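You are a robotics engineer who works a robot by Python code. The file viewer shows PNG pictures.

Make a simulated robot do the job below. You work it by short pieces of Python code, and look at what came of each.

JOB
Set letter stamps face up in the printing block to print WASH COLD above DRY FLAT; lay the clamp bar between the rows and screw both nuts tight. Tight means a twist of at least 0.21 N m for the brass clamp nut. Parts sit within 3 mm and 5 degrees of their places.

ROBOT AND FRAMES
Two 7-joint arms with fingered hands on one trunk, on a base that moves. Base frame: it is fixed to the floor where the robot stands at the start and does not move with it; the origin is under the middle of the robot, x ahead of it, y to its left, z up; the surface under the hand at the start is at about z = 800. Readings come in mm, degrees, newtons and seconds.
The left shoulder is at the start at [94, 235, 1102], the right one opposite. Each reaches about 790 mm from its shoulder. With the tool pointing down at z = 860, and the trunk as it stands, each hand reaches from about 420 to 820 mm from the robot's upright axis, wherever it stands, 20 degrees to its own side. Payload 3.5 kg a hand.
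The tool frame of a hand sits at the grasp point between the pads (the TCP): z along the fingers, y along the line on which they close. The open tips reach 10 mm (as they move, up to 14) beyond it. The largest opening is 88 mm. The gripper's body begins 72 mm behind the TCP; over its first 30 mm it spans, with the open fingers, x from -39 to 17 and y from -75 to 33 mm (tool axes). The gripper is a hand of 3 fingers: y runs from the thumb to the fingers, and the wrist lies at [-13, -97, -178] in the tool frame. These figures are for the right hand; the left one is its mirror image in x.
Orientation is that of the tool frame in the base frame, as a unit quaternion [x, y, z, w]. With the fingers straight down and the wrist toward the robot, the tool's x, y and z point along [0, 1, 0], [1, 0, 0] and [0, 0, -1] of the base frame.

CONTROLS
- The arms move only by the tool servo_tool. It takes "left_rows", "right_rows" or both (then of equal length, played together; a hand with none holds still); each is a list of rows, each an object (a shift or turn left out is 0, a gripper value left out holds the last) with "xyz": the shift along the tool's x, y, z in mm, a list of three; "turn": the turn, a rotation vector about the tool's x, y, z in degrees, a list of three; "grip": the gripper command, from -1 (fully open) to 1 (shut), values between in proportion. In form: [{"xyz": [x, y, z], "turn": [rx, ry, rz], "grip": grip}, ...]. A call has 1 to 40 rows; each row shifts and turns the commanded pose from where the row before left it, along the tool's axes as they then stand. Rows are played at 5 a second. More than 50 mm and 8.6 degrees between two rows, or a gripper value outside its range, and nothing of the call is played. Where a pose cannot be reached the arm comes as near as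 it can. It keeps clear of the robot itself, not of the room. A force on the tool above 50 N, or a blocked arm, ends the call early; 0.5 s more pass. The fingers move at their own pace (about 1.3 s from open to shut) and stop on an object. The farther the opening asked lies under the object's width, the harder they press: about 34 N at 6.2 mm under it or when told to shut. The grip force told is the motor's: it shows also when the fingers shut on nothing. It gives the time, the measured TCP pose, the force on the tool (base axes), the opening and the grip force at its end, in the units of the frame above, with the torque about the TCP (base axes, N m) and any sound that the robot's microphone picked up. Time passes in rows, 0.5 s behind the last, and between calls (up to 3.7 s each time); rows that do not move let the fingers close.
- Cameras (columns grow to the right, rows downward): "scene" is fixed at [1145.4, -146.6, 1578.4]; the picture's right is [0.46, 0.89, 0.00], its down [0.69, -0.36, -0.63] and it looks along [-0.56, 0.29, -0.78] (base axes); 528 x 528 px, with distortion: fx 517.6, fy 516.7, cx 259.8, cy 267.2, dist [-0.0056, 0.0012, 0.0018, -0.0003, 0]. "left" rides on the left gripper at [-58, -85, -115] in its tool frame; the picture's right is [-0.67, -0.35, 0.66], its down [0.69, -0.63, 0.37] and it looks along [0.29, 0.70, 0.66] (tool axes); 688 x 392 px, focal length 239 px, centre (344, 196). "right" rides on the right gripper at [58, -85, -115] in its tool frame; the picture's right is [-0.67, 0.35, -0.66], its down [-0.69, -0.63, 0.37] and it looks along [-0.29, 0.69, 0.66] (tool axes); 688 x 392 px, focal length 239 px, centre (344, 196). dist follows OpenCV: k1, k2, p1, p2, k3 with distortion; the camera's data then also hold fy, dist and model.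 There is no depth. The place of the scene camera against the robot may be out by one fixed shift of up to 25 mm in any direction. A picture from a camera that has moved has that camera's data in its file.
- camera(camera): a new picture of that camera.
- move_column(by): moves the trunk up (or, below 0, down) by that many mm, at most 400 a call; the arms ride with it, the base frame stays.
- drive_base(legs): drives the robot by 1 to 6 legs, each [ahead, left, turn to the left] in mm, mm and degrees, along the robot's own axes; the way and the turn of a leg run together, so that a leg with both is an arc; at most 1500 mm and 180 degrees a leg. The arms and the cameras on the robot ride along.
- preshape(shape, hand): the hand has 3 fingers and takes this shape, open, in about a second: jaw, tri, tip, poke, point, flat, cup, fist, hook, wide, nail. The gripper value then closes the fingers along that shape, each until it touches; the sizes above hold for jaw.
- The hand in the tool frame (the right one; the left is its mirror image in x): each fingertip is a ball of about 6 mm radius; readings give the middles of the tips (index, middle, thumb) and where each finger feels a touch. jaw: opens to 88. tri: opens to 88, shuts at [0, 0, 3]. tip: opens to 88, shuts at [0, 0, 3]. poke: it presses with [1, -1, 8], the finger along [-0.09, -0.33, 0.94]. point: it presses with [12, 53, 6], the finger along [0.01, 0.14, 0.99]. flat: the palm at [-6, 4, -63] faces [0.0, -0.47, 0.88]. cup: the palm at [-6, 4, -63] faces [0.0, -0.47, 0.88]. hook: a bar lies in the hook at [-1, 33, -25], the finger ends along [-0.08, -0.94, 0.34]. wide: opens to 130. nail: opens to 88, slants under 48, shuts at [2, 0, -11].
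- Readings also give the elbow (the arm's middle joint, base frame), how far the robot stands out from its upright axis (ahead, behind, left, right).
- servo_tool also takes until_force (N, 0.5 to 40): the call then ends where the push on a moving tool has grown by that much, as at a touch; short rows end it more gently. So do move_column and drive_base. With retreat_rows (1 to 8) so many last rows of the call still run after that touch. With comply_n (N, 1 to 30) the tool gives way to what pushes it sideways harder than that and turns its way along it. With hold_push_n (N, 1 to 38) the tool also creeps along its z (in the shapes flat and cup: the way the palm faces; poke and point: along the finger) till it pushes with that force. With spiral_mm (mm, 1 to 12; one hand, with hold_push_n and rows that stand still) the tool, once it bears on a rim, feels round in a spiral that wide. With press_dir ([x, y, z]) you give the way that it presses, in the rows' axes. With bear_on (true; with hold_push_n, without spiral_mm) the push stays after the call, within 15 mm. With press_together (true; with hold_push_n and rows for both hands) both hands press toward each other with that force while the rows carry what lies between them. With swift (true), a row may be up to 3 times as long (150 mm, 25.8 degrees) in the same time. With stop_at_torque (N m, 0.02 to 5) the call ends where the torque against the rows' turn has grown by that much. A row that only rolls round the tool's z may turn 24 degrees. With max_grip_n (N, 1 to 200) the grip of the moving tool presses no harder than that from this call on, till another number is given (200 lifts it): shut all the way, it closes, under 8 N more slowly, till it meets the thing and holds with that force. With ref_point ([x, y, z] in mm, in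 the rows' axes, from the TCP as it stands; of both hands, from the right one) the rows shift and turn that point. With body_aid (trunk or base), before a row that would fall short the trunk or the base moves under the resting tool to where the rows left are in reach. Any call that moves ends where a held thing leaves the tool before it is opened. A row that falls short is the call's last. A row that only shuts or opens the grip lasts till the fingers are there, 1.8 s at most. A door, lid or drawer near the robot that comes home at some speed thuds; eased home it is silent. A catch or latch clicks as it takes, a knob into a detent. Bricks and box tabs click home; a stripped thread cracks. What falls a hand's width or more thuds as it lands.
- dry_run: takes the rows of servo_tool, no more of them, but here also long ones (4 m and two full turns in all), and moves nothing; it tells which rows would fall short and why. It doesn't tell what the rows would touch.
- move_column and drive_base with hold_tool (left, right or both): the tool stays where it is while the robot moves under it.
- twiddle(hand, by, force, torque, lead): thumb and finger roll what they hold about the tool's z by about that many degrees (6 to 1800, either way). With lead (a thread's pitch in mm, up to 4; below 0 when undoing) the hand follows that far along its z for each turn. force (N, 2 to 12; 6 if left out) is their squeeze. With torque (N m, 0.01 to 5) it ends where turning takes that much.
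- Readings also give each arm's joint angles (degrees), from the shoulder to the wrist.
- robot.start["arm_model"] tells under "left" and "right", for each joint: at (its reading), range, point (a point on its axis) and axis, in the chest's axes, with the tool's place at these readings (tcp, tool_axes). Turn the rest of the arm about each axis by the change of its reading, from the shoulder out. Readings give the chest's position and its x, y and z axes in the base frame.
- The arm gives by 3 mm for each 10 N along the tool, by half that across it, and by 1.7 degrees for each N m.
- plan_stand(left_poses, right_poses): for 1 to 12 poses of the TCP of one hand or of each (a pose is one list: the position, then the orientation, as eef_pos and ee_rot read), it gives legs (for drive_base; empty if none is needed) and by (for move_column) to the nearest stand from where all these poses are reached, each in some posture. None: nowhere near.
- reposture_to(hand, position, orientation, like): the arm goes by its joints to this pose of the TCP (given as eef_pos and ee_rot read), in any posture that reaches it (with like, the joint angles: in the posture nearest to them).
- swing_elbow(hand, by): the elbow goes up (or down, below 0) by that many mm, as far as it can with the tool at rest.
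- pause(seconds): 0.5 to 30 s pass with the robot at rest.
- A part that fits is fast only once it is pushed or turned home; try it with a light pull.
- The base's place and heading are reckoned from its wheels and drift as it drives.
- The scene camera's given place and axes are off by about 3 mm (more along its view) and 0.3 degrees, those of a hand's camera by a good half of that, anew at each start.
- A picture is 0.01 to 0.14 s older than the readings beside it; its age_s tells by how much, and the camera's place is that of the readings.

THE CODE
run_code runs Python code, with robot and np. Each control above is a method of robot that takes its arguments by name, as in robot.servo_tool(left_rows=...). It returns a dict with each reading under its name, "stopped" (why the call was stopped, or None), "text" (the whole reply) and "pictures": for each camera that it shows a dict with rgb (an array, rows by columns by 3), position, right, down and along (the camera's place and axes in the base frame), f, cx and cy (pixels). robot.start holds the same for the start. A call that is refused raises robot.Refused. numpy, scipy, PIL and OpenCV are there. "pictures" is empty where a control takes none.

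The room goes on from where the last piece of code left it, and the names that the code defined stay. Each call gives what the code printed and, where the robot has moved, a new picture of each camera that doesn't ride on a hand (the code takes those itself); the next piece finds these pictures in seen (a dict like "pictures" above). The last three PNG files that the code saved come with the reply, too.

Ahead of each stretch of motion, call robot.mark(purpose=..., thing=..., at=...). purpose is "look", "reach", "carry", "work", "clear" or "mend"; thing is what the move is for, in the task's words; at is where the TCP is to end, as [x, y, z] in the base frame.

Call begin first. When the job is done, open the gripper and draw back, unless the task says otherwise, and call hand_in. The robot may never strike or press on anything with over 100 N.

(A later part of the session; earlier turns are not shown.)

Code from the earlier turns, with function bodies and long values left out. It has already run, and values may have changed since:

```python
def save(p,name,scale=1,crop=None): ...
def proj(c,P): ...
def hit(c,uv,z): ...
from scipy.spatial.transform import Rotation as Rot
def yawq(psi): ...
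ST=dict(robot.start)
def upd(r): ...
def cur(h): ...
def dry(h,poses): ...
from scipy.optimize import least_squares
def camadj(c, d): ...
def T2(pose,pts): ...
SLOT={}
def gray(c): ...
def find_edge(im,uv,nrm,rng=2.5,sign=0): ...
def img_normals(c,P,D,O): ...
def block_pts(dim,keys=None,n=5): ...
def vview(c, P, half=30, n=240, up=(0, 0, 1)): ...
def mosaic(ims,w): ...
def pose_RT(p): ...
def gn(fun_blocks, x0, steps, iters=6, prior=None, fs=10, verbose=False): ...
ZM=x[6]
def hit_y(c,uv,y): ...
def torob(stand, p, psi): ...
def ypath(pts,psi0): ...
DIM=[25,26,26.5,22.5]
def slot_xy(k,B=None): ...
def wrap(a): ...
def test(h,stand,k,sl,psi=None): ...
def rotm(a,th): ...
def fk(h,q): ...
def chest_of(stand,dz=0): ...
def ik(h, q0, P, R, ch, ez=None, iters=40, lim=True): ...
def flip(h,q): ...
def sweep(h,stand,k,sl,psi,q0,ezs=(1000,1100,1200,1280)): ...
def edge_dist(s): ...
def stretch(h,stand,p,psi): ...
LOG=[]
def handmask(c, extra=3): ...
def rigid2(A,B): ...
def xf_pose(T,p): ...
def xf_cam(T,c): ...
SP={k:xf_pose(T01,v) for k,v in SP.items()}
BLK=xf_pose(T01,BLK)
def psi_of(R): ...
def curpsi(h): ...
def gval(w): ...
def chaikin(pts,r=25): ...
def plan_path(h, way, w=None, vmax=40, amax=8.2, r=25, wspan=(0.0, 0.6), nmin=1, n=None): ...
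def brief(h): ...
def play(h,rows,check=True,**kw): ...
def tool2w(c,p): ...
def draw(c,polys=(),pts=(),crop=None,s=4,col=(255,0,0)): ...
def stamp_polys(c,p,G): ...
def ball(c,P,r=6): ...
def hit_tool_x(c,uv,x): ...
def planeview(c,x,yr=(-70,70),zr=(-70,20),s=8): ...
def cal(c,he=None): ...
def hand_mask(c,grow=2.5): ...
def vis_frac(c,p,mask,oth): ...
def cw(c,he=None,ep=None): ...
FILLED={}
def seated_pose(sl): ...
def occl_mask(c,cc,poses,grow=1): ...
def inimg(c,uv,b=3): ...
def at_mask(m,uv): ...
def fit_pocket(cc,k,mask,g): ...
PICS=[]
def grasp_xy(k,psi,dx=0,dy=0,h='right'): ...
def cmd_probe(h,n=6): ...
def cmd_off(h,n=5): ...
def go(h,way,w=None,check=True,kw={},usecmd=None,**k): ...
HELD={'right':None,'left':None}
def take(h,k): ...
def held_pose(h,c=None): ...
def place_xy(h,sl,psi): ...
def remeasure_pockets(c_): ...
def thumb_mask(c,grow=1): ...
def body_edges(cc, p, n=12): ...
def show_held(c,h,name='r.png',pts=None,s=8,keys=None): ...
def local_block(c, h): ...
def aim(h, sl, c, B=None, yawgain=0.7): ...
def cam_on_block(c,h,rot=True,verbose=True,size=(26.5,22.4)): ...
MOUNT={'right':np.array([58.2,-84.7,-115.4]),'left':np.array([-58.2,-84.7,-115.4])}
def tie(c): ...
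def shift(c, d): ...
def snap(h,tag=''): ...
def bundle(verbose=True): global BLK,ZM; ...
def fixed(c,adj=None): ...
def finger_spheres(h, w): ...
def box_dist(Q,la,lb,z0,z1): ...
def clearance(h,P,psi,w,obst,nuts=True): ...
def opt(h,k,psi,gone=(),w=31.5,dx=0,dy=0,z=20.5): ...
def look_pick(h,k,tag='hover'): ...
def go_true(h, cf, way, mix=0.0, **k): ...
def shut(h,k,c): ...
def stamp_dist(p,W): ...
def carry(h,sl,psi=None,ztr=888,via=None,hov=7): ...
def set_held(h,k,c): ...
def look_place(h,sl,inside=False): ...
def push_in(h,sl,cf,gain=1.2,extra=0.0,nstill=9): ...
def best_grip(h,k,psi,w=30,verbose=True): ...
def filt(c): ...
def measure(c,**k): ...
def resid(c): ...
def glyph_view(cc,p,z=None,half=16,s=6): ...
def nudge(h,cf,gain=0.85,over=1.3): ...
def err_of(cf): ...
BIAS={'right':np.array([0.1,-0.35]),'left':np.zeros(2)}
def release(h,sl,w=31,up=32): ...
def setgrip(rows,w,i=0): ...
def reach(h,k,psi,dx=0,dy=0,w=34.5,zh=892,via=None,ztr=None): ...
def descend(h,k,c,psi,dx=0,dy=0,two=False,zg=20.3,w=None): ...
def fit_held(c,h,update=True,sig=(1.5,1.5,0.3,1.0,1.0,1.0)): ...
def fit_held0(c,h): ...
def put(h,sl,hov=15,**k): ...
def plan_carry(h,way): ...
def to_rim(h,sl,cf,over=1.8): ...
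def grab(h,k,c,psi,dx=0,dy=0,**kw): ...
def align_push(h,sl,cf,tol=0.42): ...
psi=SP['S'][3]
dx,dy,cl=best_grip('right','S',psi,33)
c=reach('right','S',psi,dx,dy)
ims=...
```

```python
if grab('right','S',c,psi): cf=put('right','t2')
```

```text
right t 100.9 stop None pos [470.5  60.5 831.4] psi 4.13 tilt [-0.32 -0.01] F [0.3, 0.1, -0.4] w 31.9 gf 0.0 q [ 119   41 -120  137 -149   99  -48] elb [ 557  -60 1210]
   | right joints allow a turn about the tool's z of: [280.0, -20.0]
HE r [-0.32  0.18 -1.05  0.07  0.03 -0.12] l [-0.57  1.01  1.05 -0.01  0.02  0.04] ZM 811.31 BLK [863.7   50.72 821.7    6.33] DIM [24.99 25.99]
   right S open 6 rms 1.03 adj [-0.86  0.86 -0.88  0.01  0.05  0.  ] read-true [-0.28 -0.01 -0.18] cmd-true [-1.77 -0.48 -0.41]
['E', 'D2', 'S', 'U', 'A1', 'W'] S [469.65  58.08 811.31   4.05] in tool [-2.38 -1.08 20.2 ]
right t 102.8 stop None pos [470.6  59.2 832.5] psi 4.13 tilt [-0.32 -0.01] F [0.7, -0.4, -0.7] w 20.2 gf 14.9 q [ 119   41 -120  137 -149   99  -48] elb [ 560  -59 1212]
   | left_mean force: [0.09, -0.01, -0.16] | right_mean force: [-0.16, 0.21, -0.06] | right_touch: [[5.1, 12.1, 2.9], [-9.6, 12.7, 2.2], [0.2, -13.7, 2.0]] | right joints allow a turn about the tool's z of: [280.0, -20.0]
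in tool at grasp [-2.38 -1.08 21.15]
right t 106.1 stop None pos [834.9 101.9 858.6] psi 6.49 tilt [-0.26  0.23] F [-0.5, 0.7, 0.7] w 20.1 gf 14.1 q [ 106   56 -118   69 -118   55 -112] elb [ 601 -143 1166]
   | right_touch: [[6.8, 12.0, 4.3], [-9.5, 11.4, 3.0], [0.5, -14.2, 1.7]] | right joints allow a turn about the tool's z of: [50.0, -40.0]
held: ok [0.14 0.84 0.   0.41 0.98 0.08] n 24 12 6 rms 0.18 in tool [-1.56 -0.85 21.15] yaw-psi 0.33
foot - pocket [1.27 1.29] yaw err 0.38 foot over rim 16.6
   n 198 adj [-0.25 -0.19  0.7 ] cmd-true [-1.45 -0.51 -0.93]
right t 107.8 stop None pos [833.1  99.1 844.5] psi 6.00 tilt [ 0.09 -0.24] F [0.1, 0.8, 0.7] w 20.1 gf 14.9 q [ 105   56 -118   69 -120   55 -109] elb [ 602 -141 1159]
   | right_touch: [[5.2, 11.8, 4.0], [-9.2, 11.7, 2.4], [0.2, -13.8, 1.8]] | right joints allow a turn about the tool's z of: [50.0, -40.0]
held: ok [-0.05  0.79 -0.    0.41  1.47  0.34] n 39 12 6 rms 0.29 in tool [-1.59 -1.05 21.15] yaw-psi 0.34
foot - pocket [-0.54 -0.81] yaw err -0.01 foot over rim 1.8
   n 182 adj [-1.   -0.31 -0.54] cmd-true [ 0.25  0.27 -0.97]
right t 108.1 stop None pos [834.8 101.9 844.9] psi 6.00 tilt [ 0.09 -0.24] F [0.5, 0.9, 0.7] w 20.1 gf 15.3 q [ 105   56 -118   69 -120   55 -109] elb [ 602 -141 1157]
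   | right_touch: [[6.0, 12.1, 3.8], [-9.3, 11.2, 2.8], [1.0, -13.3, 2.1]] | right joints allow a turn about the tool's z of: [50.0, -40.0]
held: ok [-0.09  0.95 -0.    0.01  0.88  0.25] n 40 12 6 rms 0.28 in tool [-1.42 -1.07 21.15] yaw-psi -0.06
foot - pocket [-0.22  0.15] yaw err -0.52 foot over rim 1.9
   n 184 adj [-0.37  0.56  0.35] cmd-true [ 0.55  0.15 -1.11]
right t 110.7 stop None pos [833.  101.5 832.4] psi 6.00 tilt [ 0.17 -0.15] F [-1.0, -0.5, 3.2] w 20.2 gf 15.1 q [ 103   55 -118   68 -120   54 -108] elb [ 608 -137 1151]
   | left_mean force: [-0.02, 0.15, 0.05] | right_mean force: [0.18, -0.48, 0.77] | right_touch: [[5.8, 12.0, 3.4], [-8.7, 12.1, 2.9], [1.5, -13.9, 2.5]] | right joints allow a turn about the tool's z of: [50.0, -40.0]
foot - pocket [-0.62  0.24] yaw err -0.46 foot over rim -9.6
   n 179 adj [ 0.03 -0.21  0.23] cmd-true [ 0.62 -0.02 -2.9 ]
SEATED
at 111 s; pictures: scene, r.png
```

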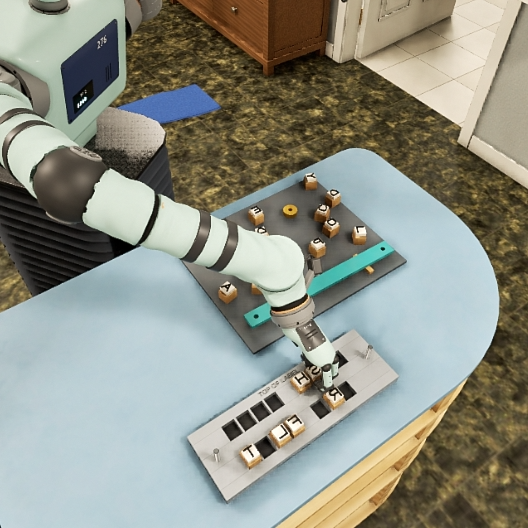

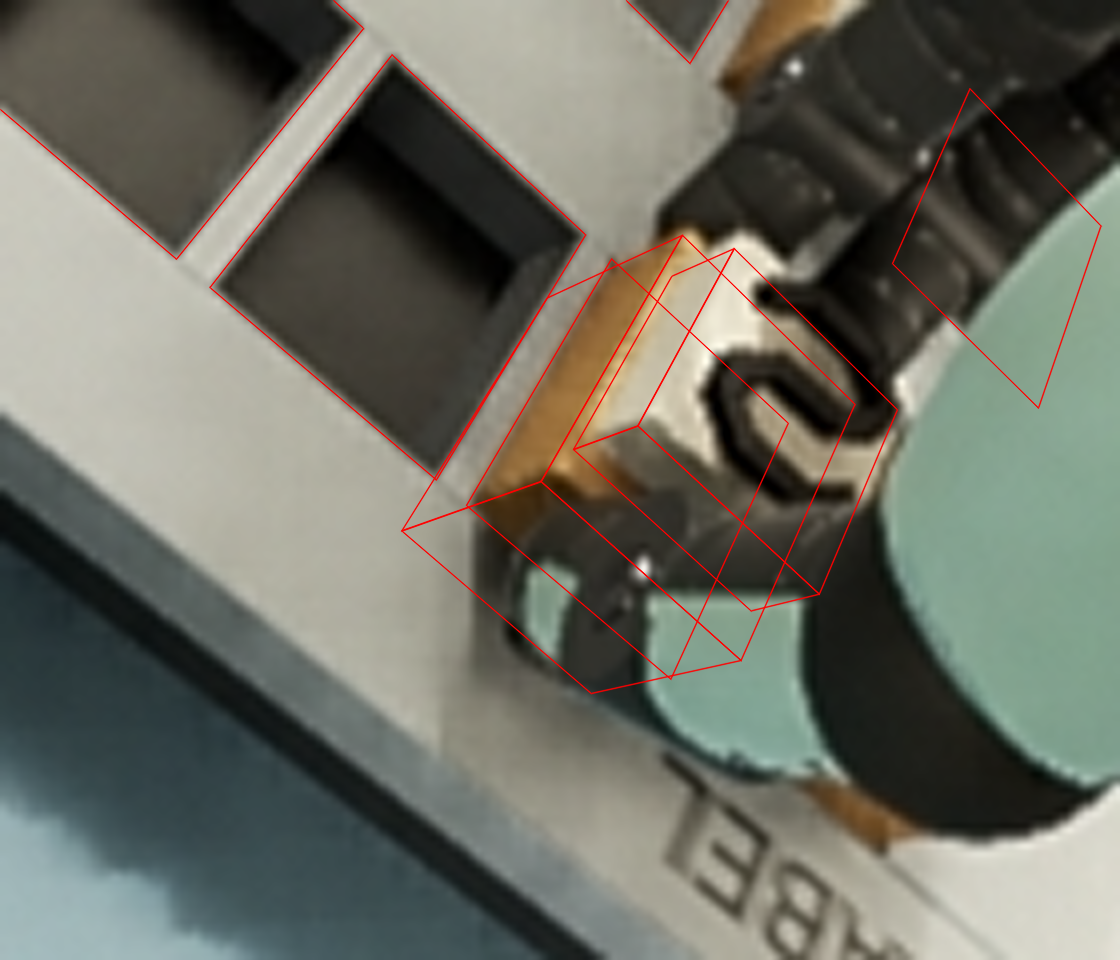

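```python
c=release('right','t2')
psi=SP['D2'][3]-180; dx,dy,cl=best_grip('right','D2',psi,33)
# whole cycle first, as a dry run
def cycle_ok(h,k,psi,sl):
    a=SP[k][:2]; b=slot_xy(sl); P,R=cur(h)
    pts=[((*P[:2],900),curpsi(h)),((*a,900),psi),((*a,831),psi),((*a,888),psi),((*b,888),BLK[3]),((*b,833),BLK[3])]
    t=dry(h,ypath(pts,curpsi(h)))['text'].split('\n')[0]; print(k,t); return t.startswith('every')
cycle_ok('right','A2',SP['A2'][3]-180,'t1'); cycle_ok('right','O',SP['O'][3],'t6'); cycle_ok('right','A1',SP['A1'][3]+180,'b6')
if cycle_ok('right','D2',psi,'t8'): c=reach('right','D2',psi,dx,dy)
```

```text
right t 112.7 stop None pos [832.2 101.7 861.8] psi 6.00 tilt [ 0.17 -0.15] F [0.2, 0.9, -0.3] w 30.8 gf 0.0 q [ 107   57 -118   70 -119   56 -111] elb [ 600 -142 1168]
   | right joints allow a turn about the tool's z of: [50.0, -40.0]
D2 grip (0, 0, 5)
A2 every row is in reach
O right hand would fall short: row 3, 4, 5, 6 (row 3: joint 7 at its end (1 is at the shoulder); short by 86.0 mm and 25.0 degrees; another posture of the arm reaches the last pose; with body_aid the robot looks for a place from which the rows are in reach)
A1 right hand would fall short: row 3, 4, 5, 6 (row 3: joint 7 at its end (1 is at the shoulder); short by 56.0 mm and 23.0 degrees; another posture of the arm reaches the last pose; with body_aid the robot looks for a place from which the rows are in reach)
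D2 every row is in reach
right t 116.9 stop None pos [527.6 169.8 892. ] psi -95.04 tilt [ 0.22 -0.12] F [0.6, -0.5, 0.2] w 33.3 gf 0.1 q [ 116   28 -111   71  -97  125  -33] elb [ 525   -1 1186]
   | right joints allow a turn about the tool's z of: [160.0, -190.0]
HE r [-0.32  0.24 -1.05  0.08  0.03 -0.12] l [-0.52  1.06  1.04 -0.    0.02  0.04] ZM 811.23 BLK [863.73  50.74 821.66   6.33] DIM [24.99 25.99]
   right D2 hover 7 rms 0.98 adj [ 0.14 -0.67 -0.57 -0.    0.02 -0.03] read-true [-0.17  0.27 -0.51] cmd-true [ 0.85 -0.42 -0.66]
['P', 'E', 'D2', 'U', 'A1', 'W', 'A2'] D2 [528.02 171.34 811.23  84.61] in tool [-0.25 -1.72 81.31]
at 117 s; pictures: scene, l.png, r.png
```

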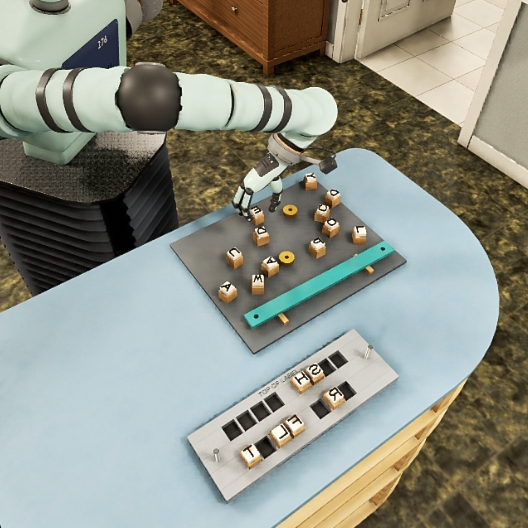

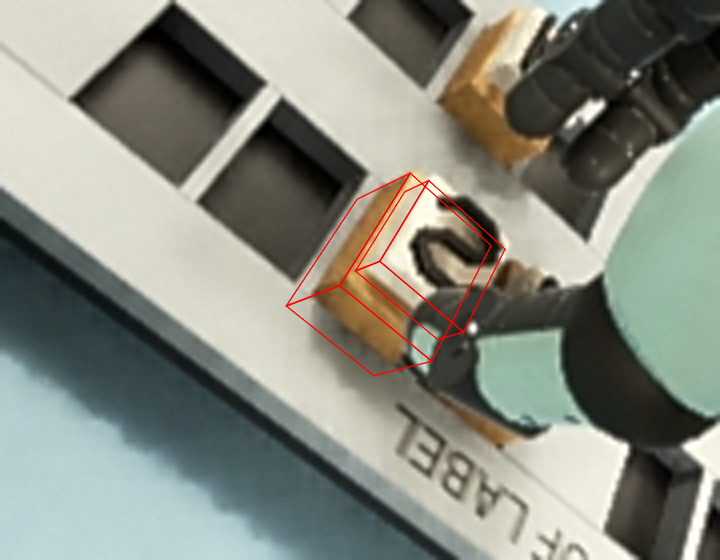

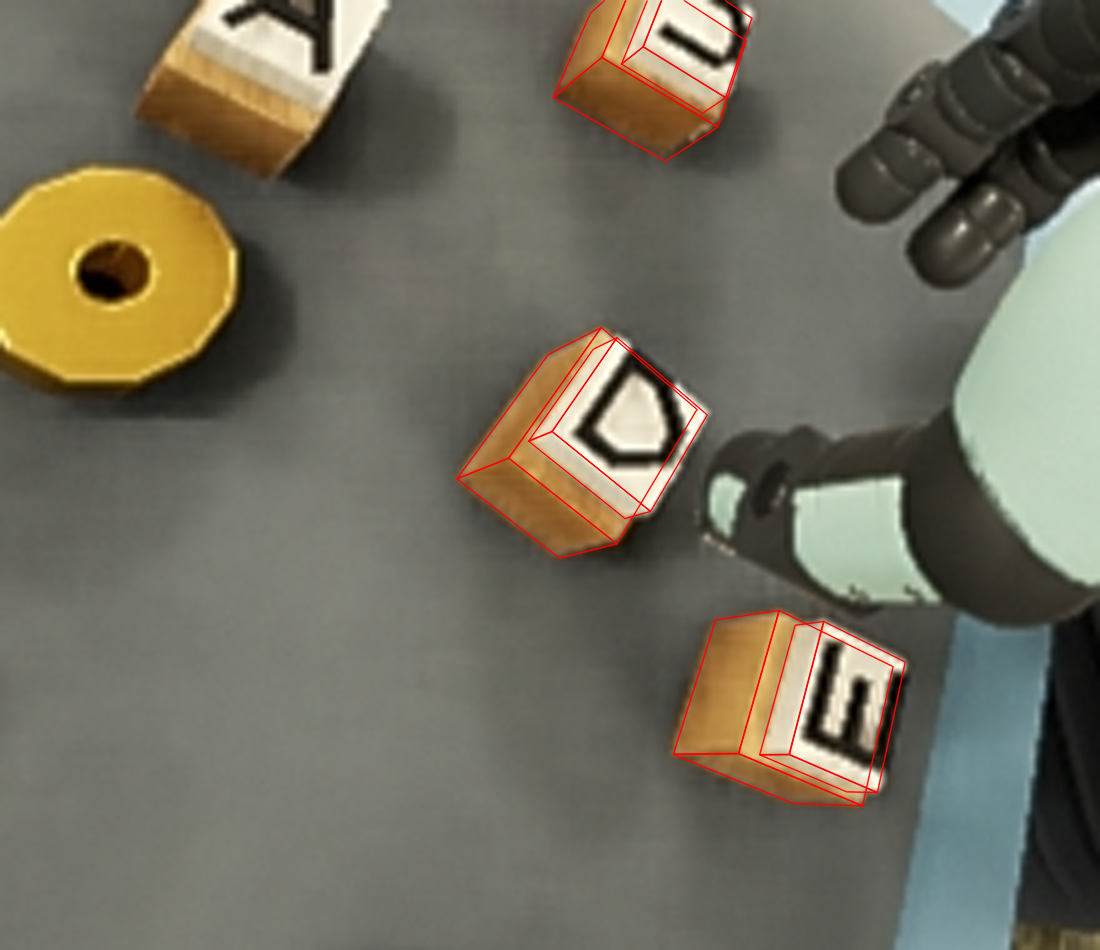

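```python
if grab('right','D2',c,psi): cf=put('right','t8')
```

```text
right t 118.4 stop None pos [527.6 170.5 831.6] psi -95.62 tilt [-0.1   0.23] F [-0.7, 0.8, 0.9] w 33.3 gf 0.0 q [ 109   24 -111   67  -98  119  -30] elb [ 527    7 1144]
   | right joints allow a turn about the tool's z of: [160.0, -340.0]
HE r [-0.27  0.3  -1.06  0.09  0.02 -0.12] l [-0.45  1.09  1.04  0.    0.02  0.04] ZM 811.18 BLK [863.73  50.84 821.62   6.34] DIM [24.99 25.99]
   right D2 open 7 rms 0.79 adj [ 0.12 -1.06  0.44  0.    0.01 -0.04] read-true [-1.09 -0.49  0.52] cmd-true [0.52 0.31 0.3 ]
['P', 'E', 'D2', 'U', 'A1', 'W', 'A2'] D2 [528.02 171.42 811.18  84.66] in tool [-0.56 -0.3  19.91]
right t 119.5 stop None pos [527.6 170.2 832. ] psi -95.62 tilt [-0.1   0.35] F [0.5, 0.4, 0.8] w 20.7 gf 15.2 q [ 109   24 -111   67  -98  120  -30] elb [ 528    8 1142]
   | left_mean force: [-0.26, -0.14, -0.21] | right_mean force: [-0.14, 0.07, 0.14] | right_touch: [[5.3, 11.3, 4.1], [-9.9, 12.0, 2.6], [-0.2, -13.7, 3.1]] | right joints allow a turn about the tool's z of: [160.0, -340.0]
in tool at grasp [-0.56 -0.3  20.86]
right t 124.0 stop None pos [851.3 -54.  859.2] psi 6.49 tilt [-0.08 -0.09] F [0.1, -0.1, -0.8] w 18.8 gf 14.9 q [ 107   80 -124   86 -124   46 -111] elb [ 592 -267 1186]
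   | right_touch: [[3.8, 12.2, 4.2], [-9.2, 12.7, 3.4], [0.0, -14.0, 2.5]] | right joints allow a turn about the tool's z of: [90.0, -20.0]
held: ok [-1.31 -0.83 -0.    0.65 -0.19 -0.17] n 28 12 6 rms 0.21 in tool [-1.24 -1.7  20.86] yaw-psi -179.00
foot - pocket [-1.68 -0.24] yaw err 1.03 foot over rim 16.5
   n 181 adj [-0.39  0.83 -0.7 ] cmd-true [ 0.67 -0.44 -1.05]
right t 125.0 stop None pos [851.4 -54.1 843.9] psi 5.91 tilt [-0.09  0.08] F [0.3, 0.1, -0.4] w 18.8 gf 15.0 q [ 105   79 -123   85 -125   45 -108] elb [ 597 -262 1180]
   | right_touch: [[3.6, 11.5, 4.1], [-9.7, 11.5, 3.4], [0.0, -14.0, 1.9]] | right joints allow a turn about the tool's z of: [90.0, -20.0]
held: ok [-1.26 -0.79 -0.    1.03 -0.13 -0.43] n 40 12 6 rms 0.26 in tool [-1.22 -1.63 20.86] yaw-psi -178.63
foot - pocket [-0.68 -0.75] yaw err 0.88 foot over rim 2.2
   n 132 adj [-1.31 -0.68 -0.89] cmd-true [ 1.04  0.37 -1.41]
right t 125.6 stop None pos [853.1 -54.9 843.1] psi 4.94 tilt [-0.25  0.07] F [-0.1, -0.3, -0.2] w 18.8 gf 14.7 q [ 105   79 -123   85 -125   46 -108] elb [ 597 -263 1185]
   | right_touch: [[4.1, 11.6, 4.5], [-9.5, 11.6, 3.5], [0.9, -13.9, 1.5]] | right joints allow a turn about the tool's z of: [90.0, -20.0]
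held: ok [-1.28 -0.82 -0.    1.12 -0.   -0.36] n 40 12 6 rms 0.21 in tool [-1.27 -1.65 20.86] yaw-psi -178.54
foot - pocket [ 0.22 -0.05] yaw err 0.09 foot over rim 1.3
   n 128 adj [-0.98 -0.32 -0.23] cmd-true [ 0.78  0.31 -0.49]
right t 128.1 stop None pos [851.6 -53.8 832.7] psi 4.94 tilt [-0.25  0.07] F [-0.3, -1.2, 2.6] w 18.1 gf 14.8 q [ 103   78 -123   84 -126   45 -106] elb [ 598 -258 1173]
   | left_mean force: [-0.09, 0.05, 0.26] | right_mean force: [0.05, -0.89, 0.93] | right_touch: [[5.1, 10.9, 4.5], [-9.3, 12.1, 2.3], [-0.2, -13.5, 3.1]] | right joints allow a turn about the tool's z of: [90.0, -20.0]
foot - pocket [-0.31 -0.46] yaw err 0.08 foot over rim -8.8
   n 118 adj [-0.57  0.34  0.66] cmd-true [ 0.57  0.19 -1.51]
SEATED
at 128 s; pictures: scene, r.png
```

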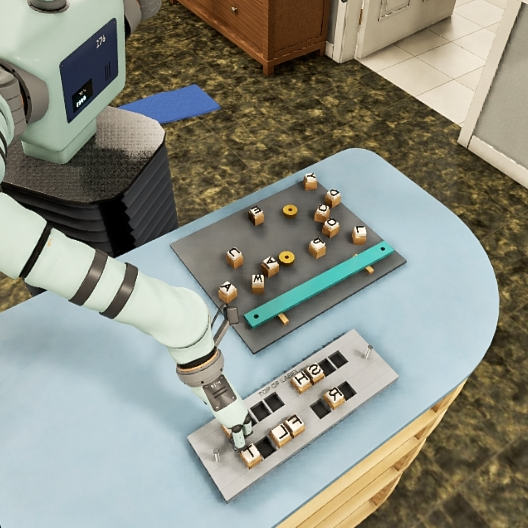

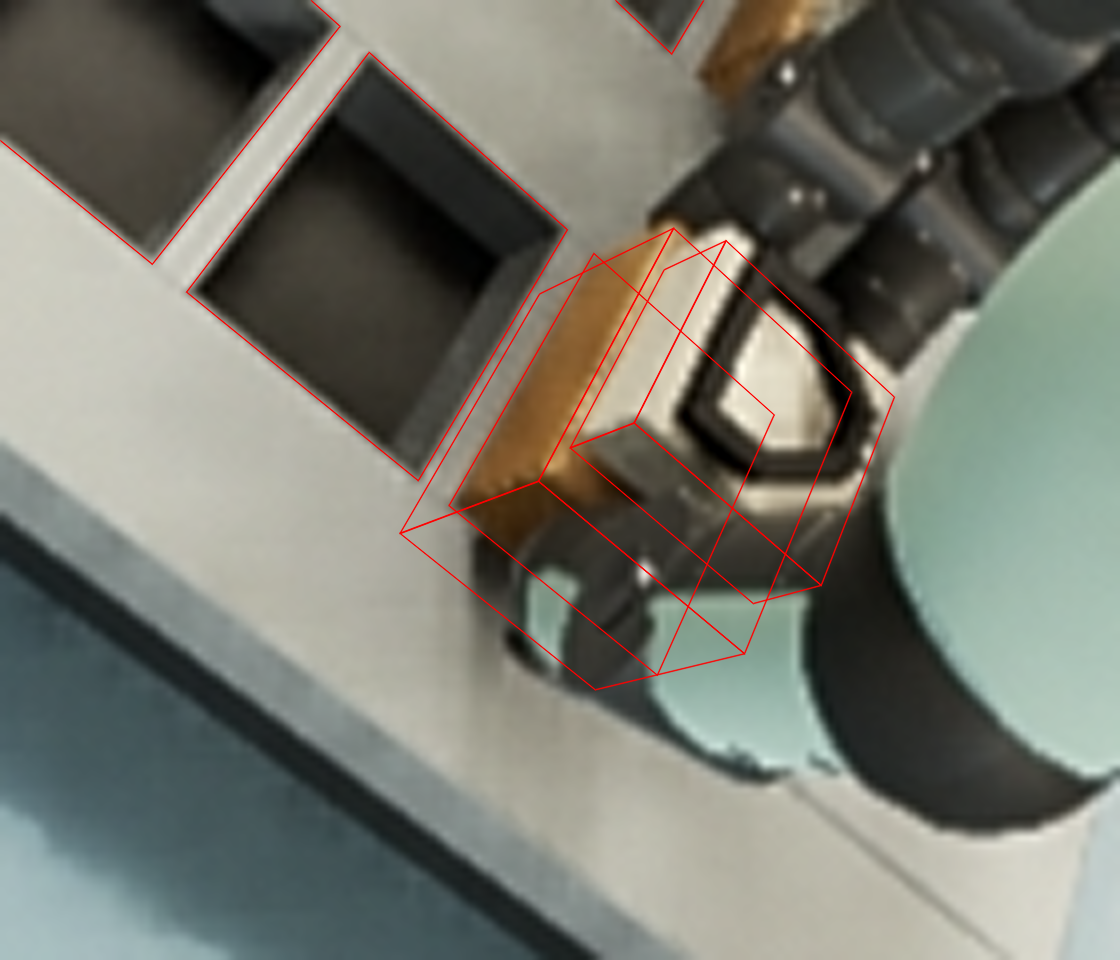

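```python
c=release('right','t8')
psi=SP['A2'][3]-180; dx,dy,cl=best_grip('right','A2',psi,33)
if cycle_ok('right','A2',psi,'t1'): c=reach('right','A2',psi,dx,dy)
```

```text
right t 130.1 stop None pos [850.8 -55.7 863.7] psi 4.94 tilt [-0.25  0.07] F [-0.9, -0.3, 0.2] w 30.9 gf 0.1 q [ 107   80 -123   86 -124   48 -111] elb [ 594 -265 1188]
   | right joints allow a turn about the tool's z of: [90.0, -30.0]
A2 grip (0, 0, 5)
A2 every row is in reach
right t 133.3 stop None pos [619.3  52.8 890.9] psi -73.32 tilt [ 0.28 -0.31] F [0.2, -0.6, -0.5] w 33.6 gf 0.0 q [ 116   52 -115   96 -114  117  -47] elb [ 578 -112 1210]
   | right joints allow a turn about the tool's z of: [200.0, -150.0]
HE r [-0.33  0.29 -1.03  0.09  0.02 -0.12] l [-0.45  1.11  1.    0.    0.03  0.04] ZM 811.11 BLK [863.81  50.82 821.58   6.34] DIM [24.99 26.  ]
   right A2 hover 3 rms 0.19 adj [-0.65 -0.46 -0.16 -0.01  0.04 -0.04] read-true [ 0.45 -0.21  0.12] cmd-true [ 0.98 -0.36 -0.71]
['W', 'A2', 't5'] A2 [619.34  52.44 811.11 106.92] in tool [ 0.2   0.3  79.71]
at 133 s; pictures: scene, l.png, r.png
```

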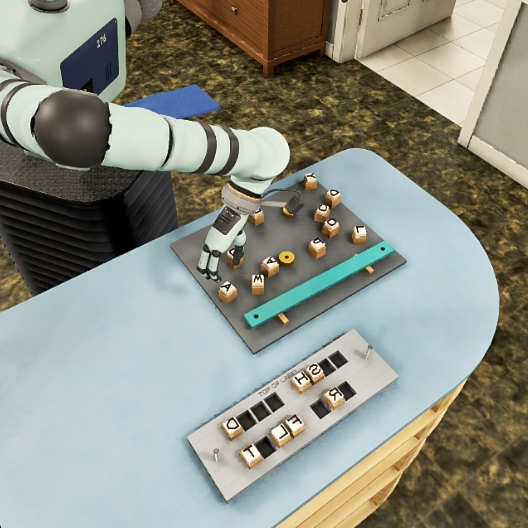

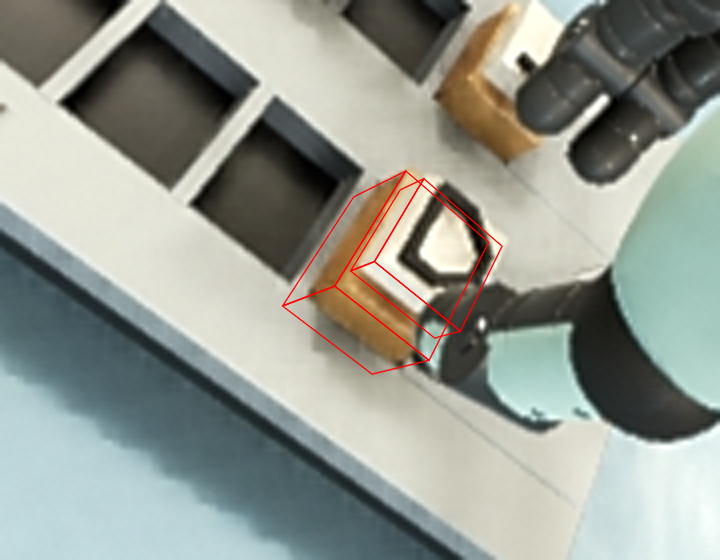

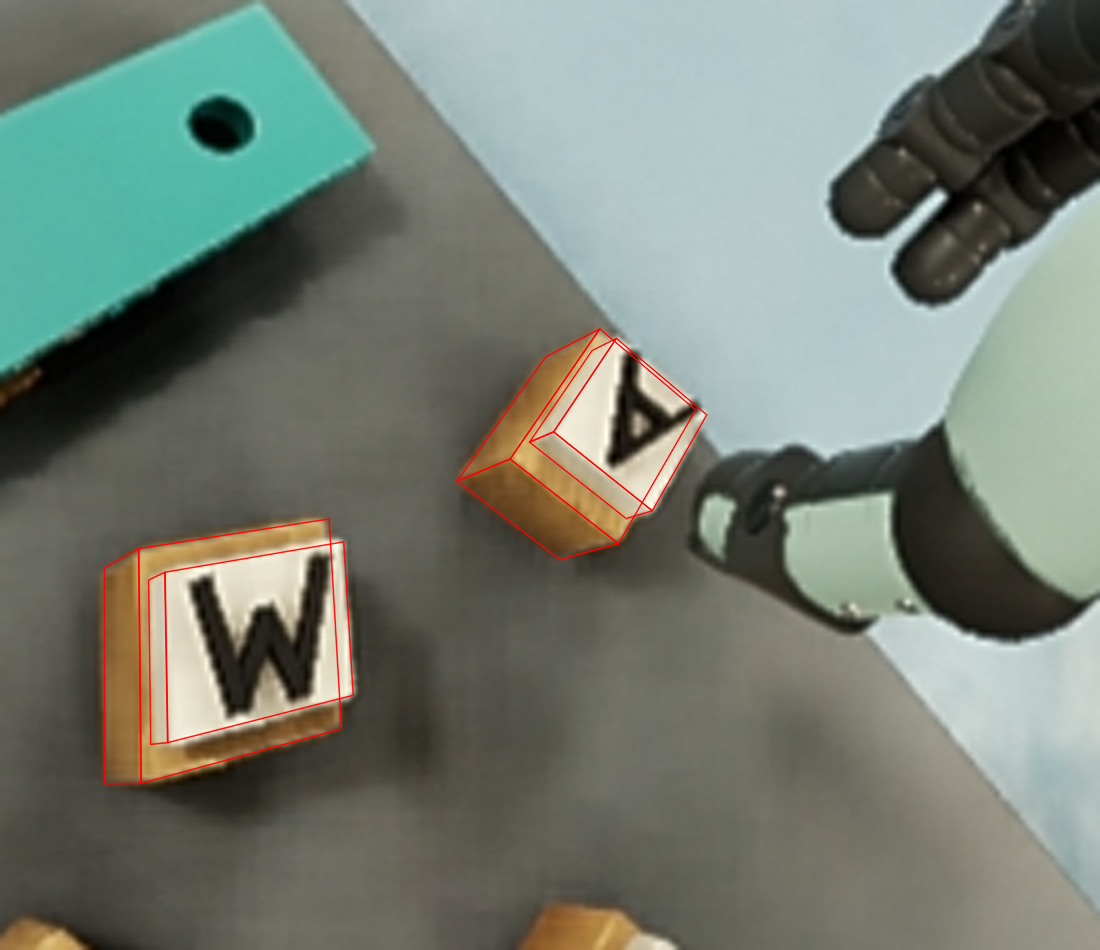

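```python
keep_f=dict(FILLED); order=['b7','b1','b4','b5','t3','t2','t8']; BP=[]
for i,sl in enumerate(order):
    l=[l for l in LOG if l['tag']=='after '+sl][0]; FILLED.clear(); FILLED.update({s:keep_f[s] for s in order[:i+1]})
    x_,n_=cam_on_block(l,'right',verbose=False); BP.append((cw(fixed(l,x_[:6])),hand_mask(l)|occl_mask(l,cw(fixed(l,x_[:6])),[seated_pose(s) for s in FILLED],2)))
FILLED.clear(); FILLED.update(keep_f)
# outline offsets
OUT=dict(an=-55,af=55,bl=165,br=-165)
def outline_pts(OUT,n=30):
    P=[];D=[];O=[];K=[]
    for t in np.linspace(-158,158,n):
        P+= [[OUT['an'],t,0],[OUT['af'],t,0]]; D+=[[0,1,0]]*2; O+=[[-1,0,0],[1,0,0]]; K+=['an','af']
    for t in np.linspace(-48,48,n//2):
        P+= [[t,OUT['bl'],0],[t,OUT['br'],0]]; D+=[[1,0,0]]*2; O+=[[0,1,0],[0,-1,0]]; K+=['bl','br']
    return np.array(P,float),np.array(D,float),np.array(O,float),np.array(K)
z=[0,0,0,BLK[3]]
for cc,m in BP:
    P,D,O,K=outline_pts(OUT); Pw=T2(BLK,P); front=(Pw-cc['position'])@cc['along']>30; uv,n=img_normals(cc,Pw,T2(z,D),T2(z,O)); uv[~front]=-100
    off,mg,ok=find_edge(cc['rgb'].astype(np.float32),uv,n,3); ok&=(mg>20)&inimg(cc,uv)&~at_mask(m,uv)&front
    Q=hit(cc,uv+off[:,None]*n,BLK[2]); d=np.sum((Q-Pw)*T2(z,O),1)
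    print({k:(int((ok&(K==k)).sum()),round(float(np.median(d[ok&(K==k)])),2),round(float(np.std(d[ok&(K==k)])),2)) for k in OUT if (ok&(K==k)).sum()>2})
def cyl(cc,P0,r,z0,z1):
    t=np.linspace(0,2*np.pi,24,endpoint=False); return [np.stack([P0[0]+r*np.cos(t),P0[1]+r*np.sin(t),np.full(24,z)],1) for z in (z0,z1)]
ims=[]
for j,s in ((0,-1),(6,-1),(1,1),(5,1)):
    cc=BP[j][0]; P0=T2(BLK,[0,145*s,0]); v=vview(cc,P0+[0,0,16],30,200); ims.append(draw(v,cyl(v,P0,4,BLK[2],BLK[2]+32),s=2))
save(mosaic(ims,2),'s.png')
```

```text
{'an': (11, 0.33, 0.05), 'af': (21, -0.47, 0.2), 'br': (7, -0.11, 0.55)}
{'an': (11, 0.14, 0.07), 'af': (24, -0.41, 0.22), 'bl': (15, -0.46, 0.1), 'br': (3, -0.91, 0.18)}
{'an': (11, 0.25, 0.07), 'af': (22, -0.5, 0.18), 'bl': (6, -0.53, 0.26), 'br': (6, -0.84, 1.04)}
{'an': (11, 0.22, 0.05), 'af': (20, -0.47, 0.17), 'br': (6, -0.96, 0.26)}
{'an': (25, 0.04, 0.05), 'af': (8, -0.44, 0.2), 'bl': (15, -0.42, 0.6), 'br': (10, -0.85, 1.47)}
{'an': (23, -0.02, 0.05), 'af': (7, -0.76, 0.2), 'bl': (15, -0.65, 0.08), 'br': (9, -0.39, 2.2)}
{'an': (21, 0.04, 0.04), 'af': (8, -0.62, 0.12), 'br': (3, -0.84, 0.29)}
at 133 s; pictures: s.png
```

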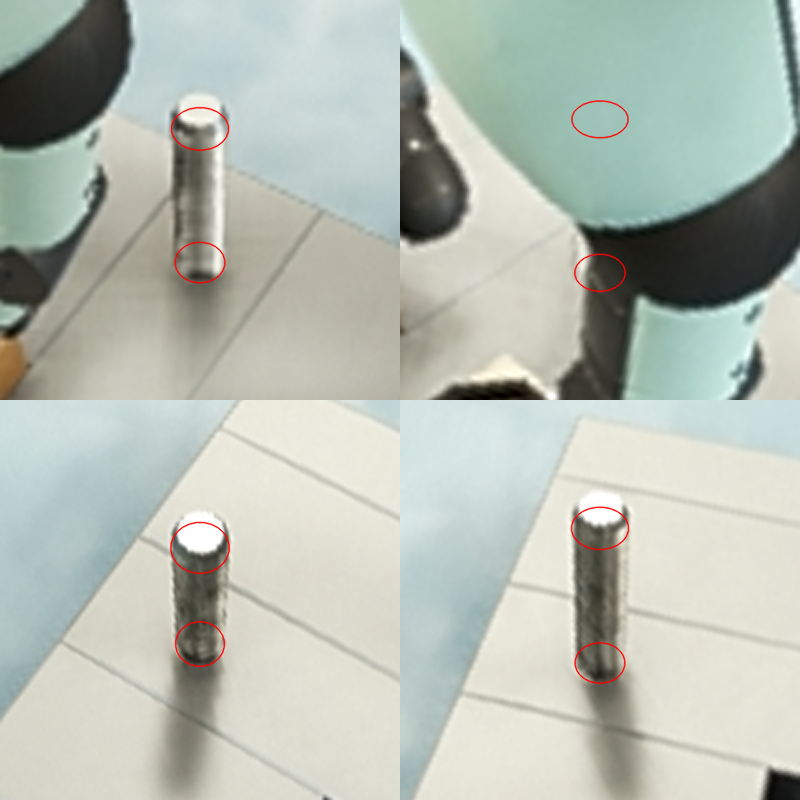

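```python
OUT=dict(an=-55.1,af=54.5,bl=164.5,br=-164.3)
def cam_on_block(c,h,rot=True,verbose=True,size=(26.55,22.5),extra_mask=None):
    cc=cw(c); m=hand_mask(c)|occl_mask(c,cc,[held_pose(h,c)] if HELD[h] and 'k' in HELD[h] else [],3)|occl_mask(c,cc,[seated_pose(s) for s in FILLED],2); g=gray(c); I=c['rgb'].astype(np.float32)
    if extra_mask is not None: m=m|extra_mask
    keys=[k for k in SLOT if k not in FILLED]; x=np.zeros(6); z=[0,0,0,BLK[3]]
    Po,Do,Oo,K=outline_pts(OUT,50)
    if keys: P,D,O=block_pts([DIM[0],DIM[1],*size],keys,7)
    else: P=D=O=np.zeros((0,3))
    npk=len(P); Pw=T2(BLK,np.r_[P,Po]); Dw=T2(z,np.r_[D,Do]); Ow=T2(z,np.r_[O,Oo]); w=np.r_[np.ones(npk),np.where(K=='an',0.5,0.35)]
    for it in range(3):
        c2=camadj(cc,x); front=(Pw-c2['position'])@c2['along']>30
        uv,n=img_normals(c2,Pw,Dw,Ow); uv[~front]=-100; rng=3 if it==0 else 1.5
        b=find_edge(I,uv[npk:],n[npk:],rng); a=find_edge(g,uv[:npk],n[:npk],rng,1) if npk else [v[:0] for v in b]
        off,mg,ok=[np.r_[a[i],b[i]] for i in range(3)]; ok=ok.astype(bool)&(mg>20)&inimg(c2,uv)&~at_mask(m,uv)&front
        tgt=uv+off[:,None]*n
        def f(x): return np.r_[(np.sum((proj(camadj(cc,x),Pw)-tgt)*n,1)*w)[ok],x*np.array([.4,.4,.4]+[5]*3)]
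        s=least_squares(f,x,loss='soft_l1',f_scale=0.15); x=s.x
    if verbose: print('cam adj',np.round(x,2),'n',ok[:npk].sum(),ok[npk:].sum(),'rms %.2f'%np.std(s.fun[:-6]))
    return x,(int(ok[:npk].sum()),int(ok[npk:].sum()))
if grab('right','A2',c,psi): cf=put('right','t1')
```

```text
right t 135.3 stop None pos [621.5  52.4 831.4] psi -73.45 tilt [-0.05  0.34] F [0.3, 0.0, 0.2] w 33.6 gf 0.2 q [ 108   49 -114   93 -116  111  -42] elb [ 588 -103 1172]
   | right joints allow a turn about the tool's z of: [200.0, -270.0]
HE r [-0.31  0.28 -1.03  0.09  0.02 -0.12] l [-0.46  1.11  1.01  0.    0.03  0.04] ZM 811.13 BLK [863.79  50.81 821.58   6.33] DIM [24.99 26.  ]
   right A2 open 1 rms 0.14 adj [-0.33 -0.52 -0.61  0.01 -0.01  0.  ] read-true [-0.13 -0.87 -0.16] cmd-true [-0.98 -0.43 -0.3 ]
['W'] A2 [619.3   52.44 811.13 106.92] in tool [-2.57  0.27 20.4 ]
right t 136.4 stop None pos [621.6  52.4 831.4] psi -73.45 tilt [-0.05  0.34] F [-0.4, 0.0, -0.3] w 21.7 gf 14.3 q [ 108   49 -114   93 -116  111  -42] elb [ 588 -103 1172]
   | left_mean force: [-0.05, 0.03, -0.04] | right_mean force: [0.08, -0.05, 0.3] | right_touch: [[4.2, 13.3, 2.8], [-8.8, 13.3, 2.0], [0.6, -12.4, 2.0]] | right joints allow a turn about the tool's z of: [200.0, -270.0]
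in tool at grasp [-2.57  0.27 21.35]
right t 139.9 stop None pos [830.  129.7 857.4] psi 6.24 tilt [ 0.11 -0.56] F [-0.5, -0.1, -0.3] w 21.0 gf 15.0 q [ 103   52 -112   65 -121   60 -114] elb [ 599 -125 1153]
   | right_touch: [[5.1, 12.4, 3.0], [-10.9, 12.9, 2.5], [-0.4, -13.2, 2.2]] | right joints allow a turn about the tool's z of: [40.0, -40.0]
held: ok [-0.23 -0.35 -0.   -0.86 -1.87 -0.13] n 42 12 6 rms 0.25 in tool [-2.89  0.   21.35] yaw-psi 179.42
foot - pocket [-0.91 -0.28] yaw err -0.71 foot over rim 15.2
   n (128, 72) adj [-0.92 -0.41 -0.3 ] cmd-true [ 0.1   0.22 -0.09]
right t 140.8 stop None pos [830.3 127.9 845.5] psi 6.73 tilt [-0.1   0.24] F [-0.9, 0.3, -0.4] w 21.1 gf 14.6 q [ 102   52 -112   64 -121   58 -113] elb [ 601 -125 1143]
   | right_touch: [[5.2, 12.8, 3.2], [-9.6, 13.1, 3.8], [-0.9, -12.5, 1.7]] | right joints allow a turn about the tool's z of: [40.0, -40.0]
held: ok [-0.56 -0.31 -0.   -0.49 -2.04 -0.19] n 43 12 7 rms 0.24 in tool [-2.81 -0.33 21.35] yaw-psi 179.79
foot - pocket [-0.04 -0.05] yaw err 0.17 foot over rim 2.8
   n (110, 67) adj [ 0.09 -0.16 -0.46] cmd-true [-0.38  0.25 -1.21]
right t 143.4 stop None pos [830.9 128.5 832.6] psi 6.73 tilt [-0.01  0.16] F [-1.6, -0.7, 3.4] w 21.9 gf 15.2 q [ 100   51 -112   63 -121   57 -112] elb [ 598 -122 1139]
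   | left_mean force: [-0.11, 0.13, 0.05] | right_mean force: [-0.77, -0.26, 0.56] | right_touch: [[5.0, 13.2, 3.2], [-9.2, 13.4, 3.2], [-0.1, -12.7, 2.0]] | right joints allow a turn about the tool's z of: [40.0, -40.0]
foot - pocket [-0.28  0.1 ] yaw err 0.16 foot over rim -9.4
   n (103, 61) adj [-1.01 -1.38  0.16] cmd-true [-0.32  0.28 -2.27]
SEATED
at 143 s; pictures: scene, r.png
```

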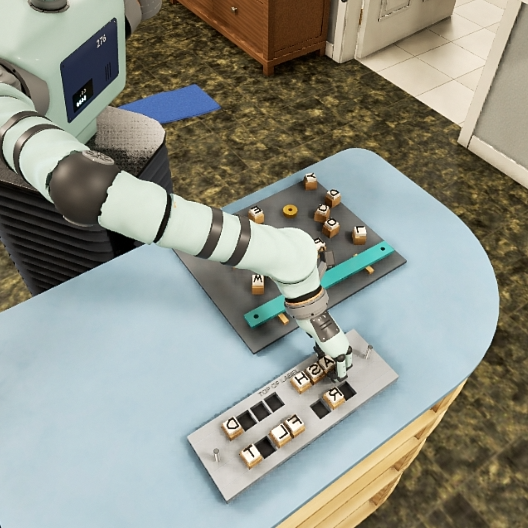

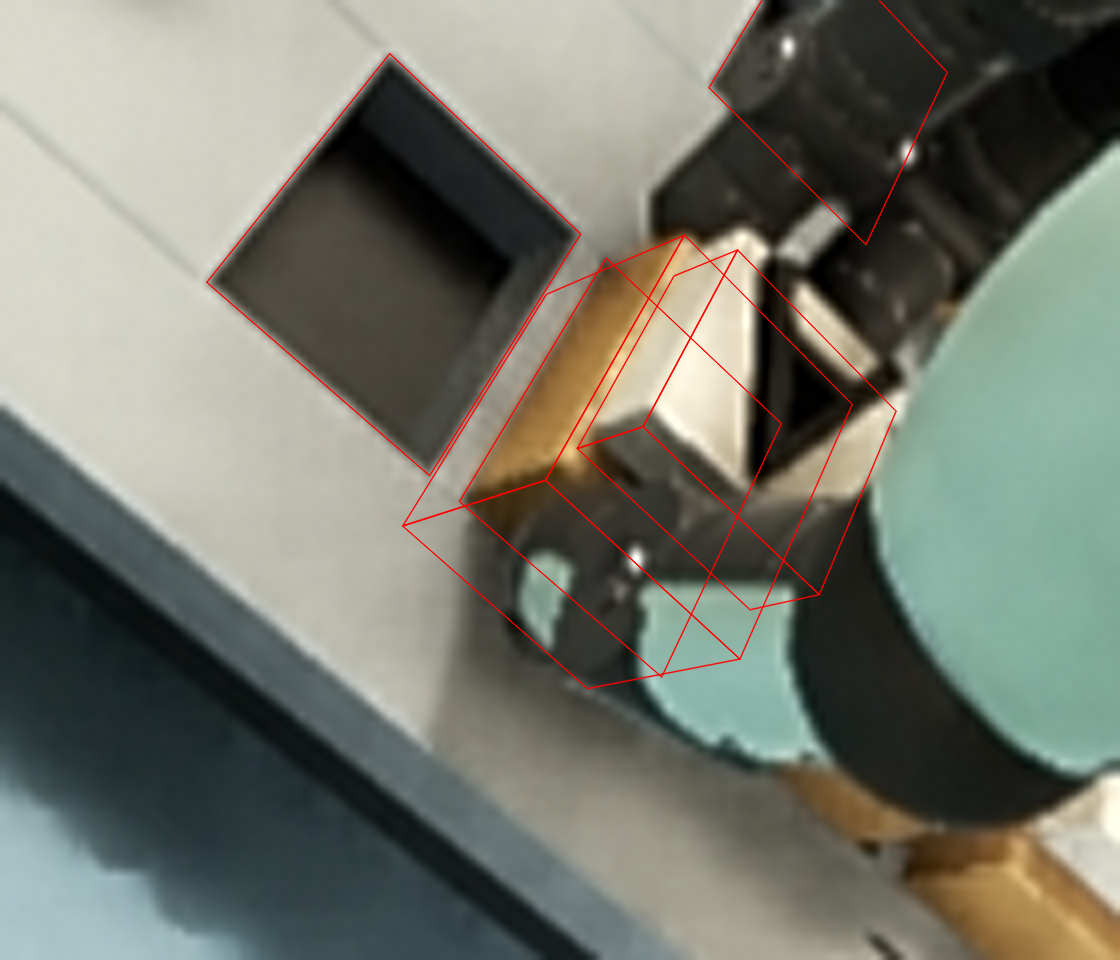

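```python
def chest_now(): return np.array(ST['chest position']),Rot.from_matrix(np.array(ST['chest axes']).T).as_matrix()
def jpath(h,q0,q1,n=21):
    ch=chest_now(); out=[]
    for t in np.linspace(0,1,n):
        p,A,pts,_=fk(h,np.array(q0)*(1-t)+np.array(q1)*t); P=ch[1]@p+ch[0]; A=ch[1]@A
        out.append(np.r_[P,(P+A@MOUNT[h])[2],np.degrees(np.arccos(-A[2,2]))])
    return np.array(out)
ch=chest_now(); q0=np.array(ST['right_joint angles']); P,R=cur('right')
psi=SP['A1'][3]+180
for z0,z1,ez in [(930,930,1180),(930,930,1120)]:
    qa=ik('right',q0,(P[0],P[1],z0),R,ch)[0]
    qb,e,el=ik('right',[95,55,-100,90,100,-50,0],(*SP['A1'][:2],z1),yawq(psi),ch,ez)
    print(np.round(qa),np.round(qb),e,el); print(np.round(jpath('right',qa,qb,11)))
for k,ps in (('W',SP['W'][3]+180),('O',SP['O'][3])):
    for ez in (1050,1100,1150,1200): print(k,ez,[np.round(v) for v in ik('right',qb,(*SP[k][:2],850),yawq(ps),ch,ez,lim=False,iters=100)])
```

```text
[ 110.   55. -112.   65. -116.   65. -123.] [103.  72. -94. 102. 123. -44.  -4.] 0.022147710979680824 [ 602.59479511 -221.23833935 1179.94419244]
[[ 831.  128.  930. 1046.    0.]
 [ 769.  181.  922. 1071.   28.]
 [ 721.  228.  946. 1096.   55.]
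 [ 698.  262.  987. 1109.   79.]
 [ 702.  279. 1027. 1103.   97.]
 [ 723.  278. 1049. 1079.  104.]
 [ 744.  263. 1044. 1047.   97.]
 [ 750.  239. 1016. 1019.   79.]
 [ 729.  210.  976. 1007.   55.]
 [ 678.  179.  943. 1016.   28.]
 [ 605.  149.  930. 1045.    0.]]
[ 110.   55. -112.   65. -116.   65. -123.] [ 84.  70. -68. 102. 115. -59.   5.] 0.0015498294603789404 [ 609.91983206 -230.89035245 1119.99840023]
[[ 831.  128.  930. 1046.    0.]
 [ 765.  190.  919. 1068.   30.]
 [ 715.  243.  945. 1092.   59.]
 [ 695.  279.  992. 1103.   85.]
 [ 704.  292. 1034. 1095.  104.]
 [ 731.  287. 1055. 1068.  110.]
 [ 755.  267. 1046. 1034.  100.]
 [ 760.  241. 1013. 1008.   79.]
 [ 734.  212.  972.  999.   54.]
 [ 679.  182.  939. 1013.   27.]
 [ 604.  149.  930. 1045.    0.]]
W 1050 [array([ 73.,  57., -59.,  74., 146., -96., -54.]), np.float64(0.0), array([ 606., -190., 1050.])]
W 1100 [array([ 86.,  60., -82.,  75., 157., -84., -65.]), np.float64(0.0), array([ 611., -183., 1100.])]
W 1150 [array([ 101.,   59., -109.,   75.,  173.,  -74.,  -80.]), np.float64(0.0), array([ 606., -161., 1150.])]
W 1200 [array([ 116.,   50., -140.,   74.,  201.,  -70., -100.]), np.float64(0.0), array([ 584., -113., 1200.])]
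O 1050 [array([ 84.,  36., -67.,  67., 106., -59.,  -2.]), np.float64(0.0), array([ 575.,  -71., 1050.])]
O 1100 [array([ 95.,  38., -88.,  68., 121., -46.,  -9.]), np.float64(0.0), array([ 577.,  -63., 1100.])]
O 1150 [array([ 107.,   36., -111.,   67.,  146.,  -33.,  -25.]), np.float64(0.0), array([ 563.,  -43., 1150.])]
O 1200 [array([ 121.,   24., -144.,   67.,  213.,  -29.,  -70.]), np.float64(0.0), array([ 514.,    3., 1199.])]
at 143 s; pictures: none, as the robot has not moved
```

```python
P,R=cur('right'); robot.mark(purpose='clear',thing='letter stamp A',at=[float(P[0]),float(P[1]),925.])
play('right',[{'grip':gval(31)},{'xyz':[0,0,-6]},{'xyz':[0,0,-14]},{'xyz':[0,0,-26]},{'xyz':[0,0,-30]},{'xyz':[0,0,-16]}],check=False)
FILLED['t1']='A2'; HELD['right']=None; c=snap('right','after t1')
psi=SP['A1'][3]+180; dx,dy,cl=best_grip('right','A1',psi,31); g_=grasp_xy('A1',psi,0,0)
qb,e,el=ik('right',[84,70,-68,102,115,-59,5],(*g_,905),yawq(psi),chest_now(),1110); print(np.round(qb),np.round(jpath('right',ST['right_joint angles'],qb)[:,2].min()))
robot.mark(purpose='reach',thing='letter stamp A',at=[float(g_[0]),float(g_[1]),831.5])
r=upd(robot.reposture_to(hand='right',position=[float(g_[0]),float(g_[1]),905.],orientation=[float(v) for v in yawq(psi).as_quat()],like=[float(v) for v in qb])); brief('right')
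c=look_pick('right','A1')
```

```text
right t 145.9 stop None pos [827.6 128.6 923.2] psi 6.81 tilt [-0.01  0.16] F [0.0, 1.0, -0.7] w 30.5 gf 0.2 q [ 110   56 -112   68 -118   65 -120] elb [ 594 -135 1187]
   | right joints allow a turn about the tool's z of: [50.0, -40.0]
A1 grip (0, 1, 2.7)
[ 82.  69. -69. 102. 111. -56.   4.] 905.0
right t 149.9 stop None pos [602.7 147.3 905.1] psi 99.40 tilt [-0.12  0.1 ] F [-0.8, 0.1, 0.4] w 30.6 gf 0.1 q [ 81  70 -68 103 111 -57   5] elb [ 609 -235 1109]
HE r [-0.35  0.33 -1.05  0.1   0.02 -0.11] l [-0.52  1.13  1.03  0.01  0.02  0.05] ZM 811.18 BLK [863.79  50.73 821.56   6.33] DIM [24.99 25.99]
   right A1 hover 7 rms 1.00 adj [ 0.22  1.22 -0.79 -0.02 -0.01 -0.12] read-true [-0.78 -0.77 -0.04] cmd-true [-0.01  0.62  0.01]
['Y', 'C', 'O', 'E', 'U', 'A1', 'W'] A1 [604.44 148.61 811.18 -80.57] in tool [-0.88  0.29 93.94]
at 150 s; pictures: scene, r.png
```

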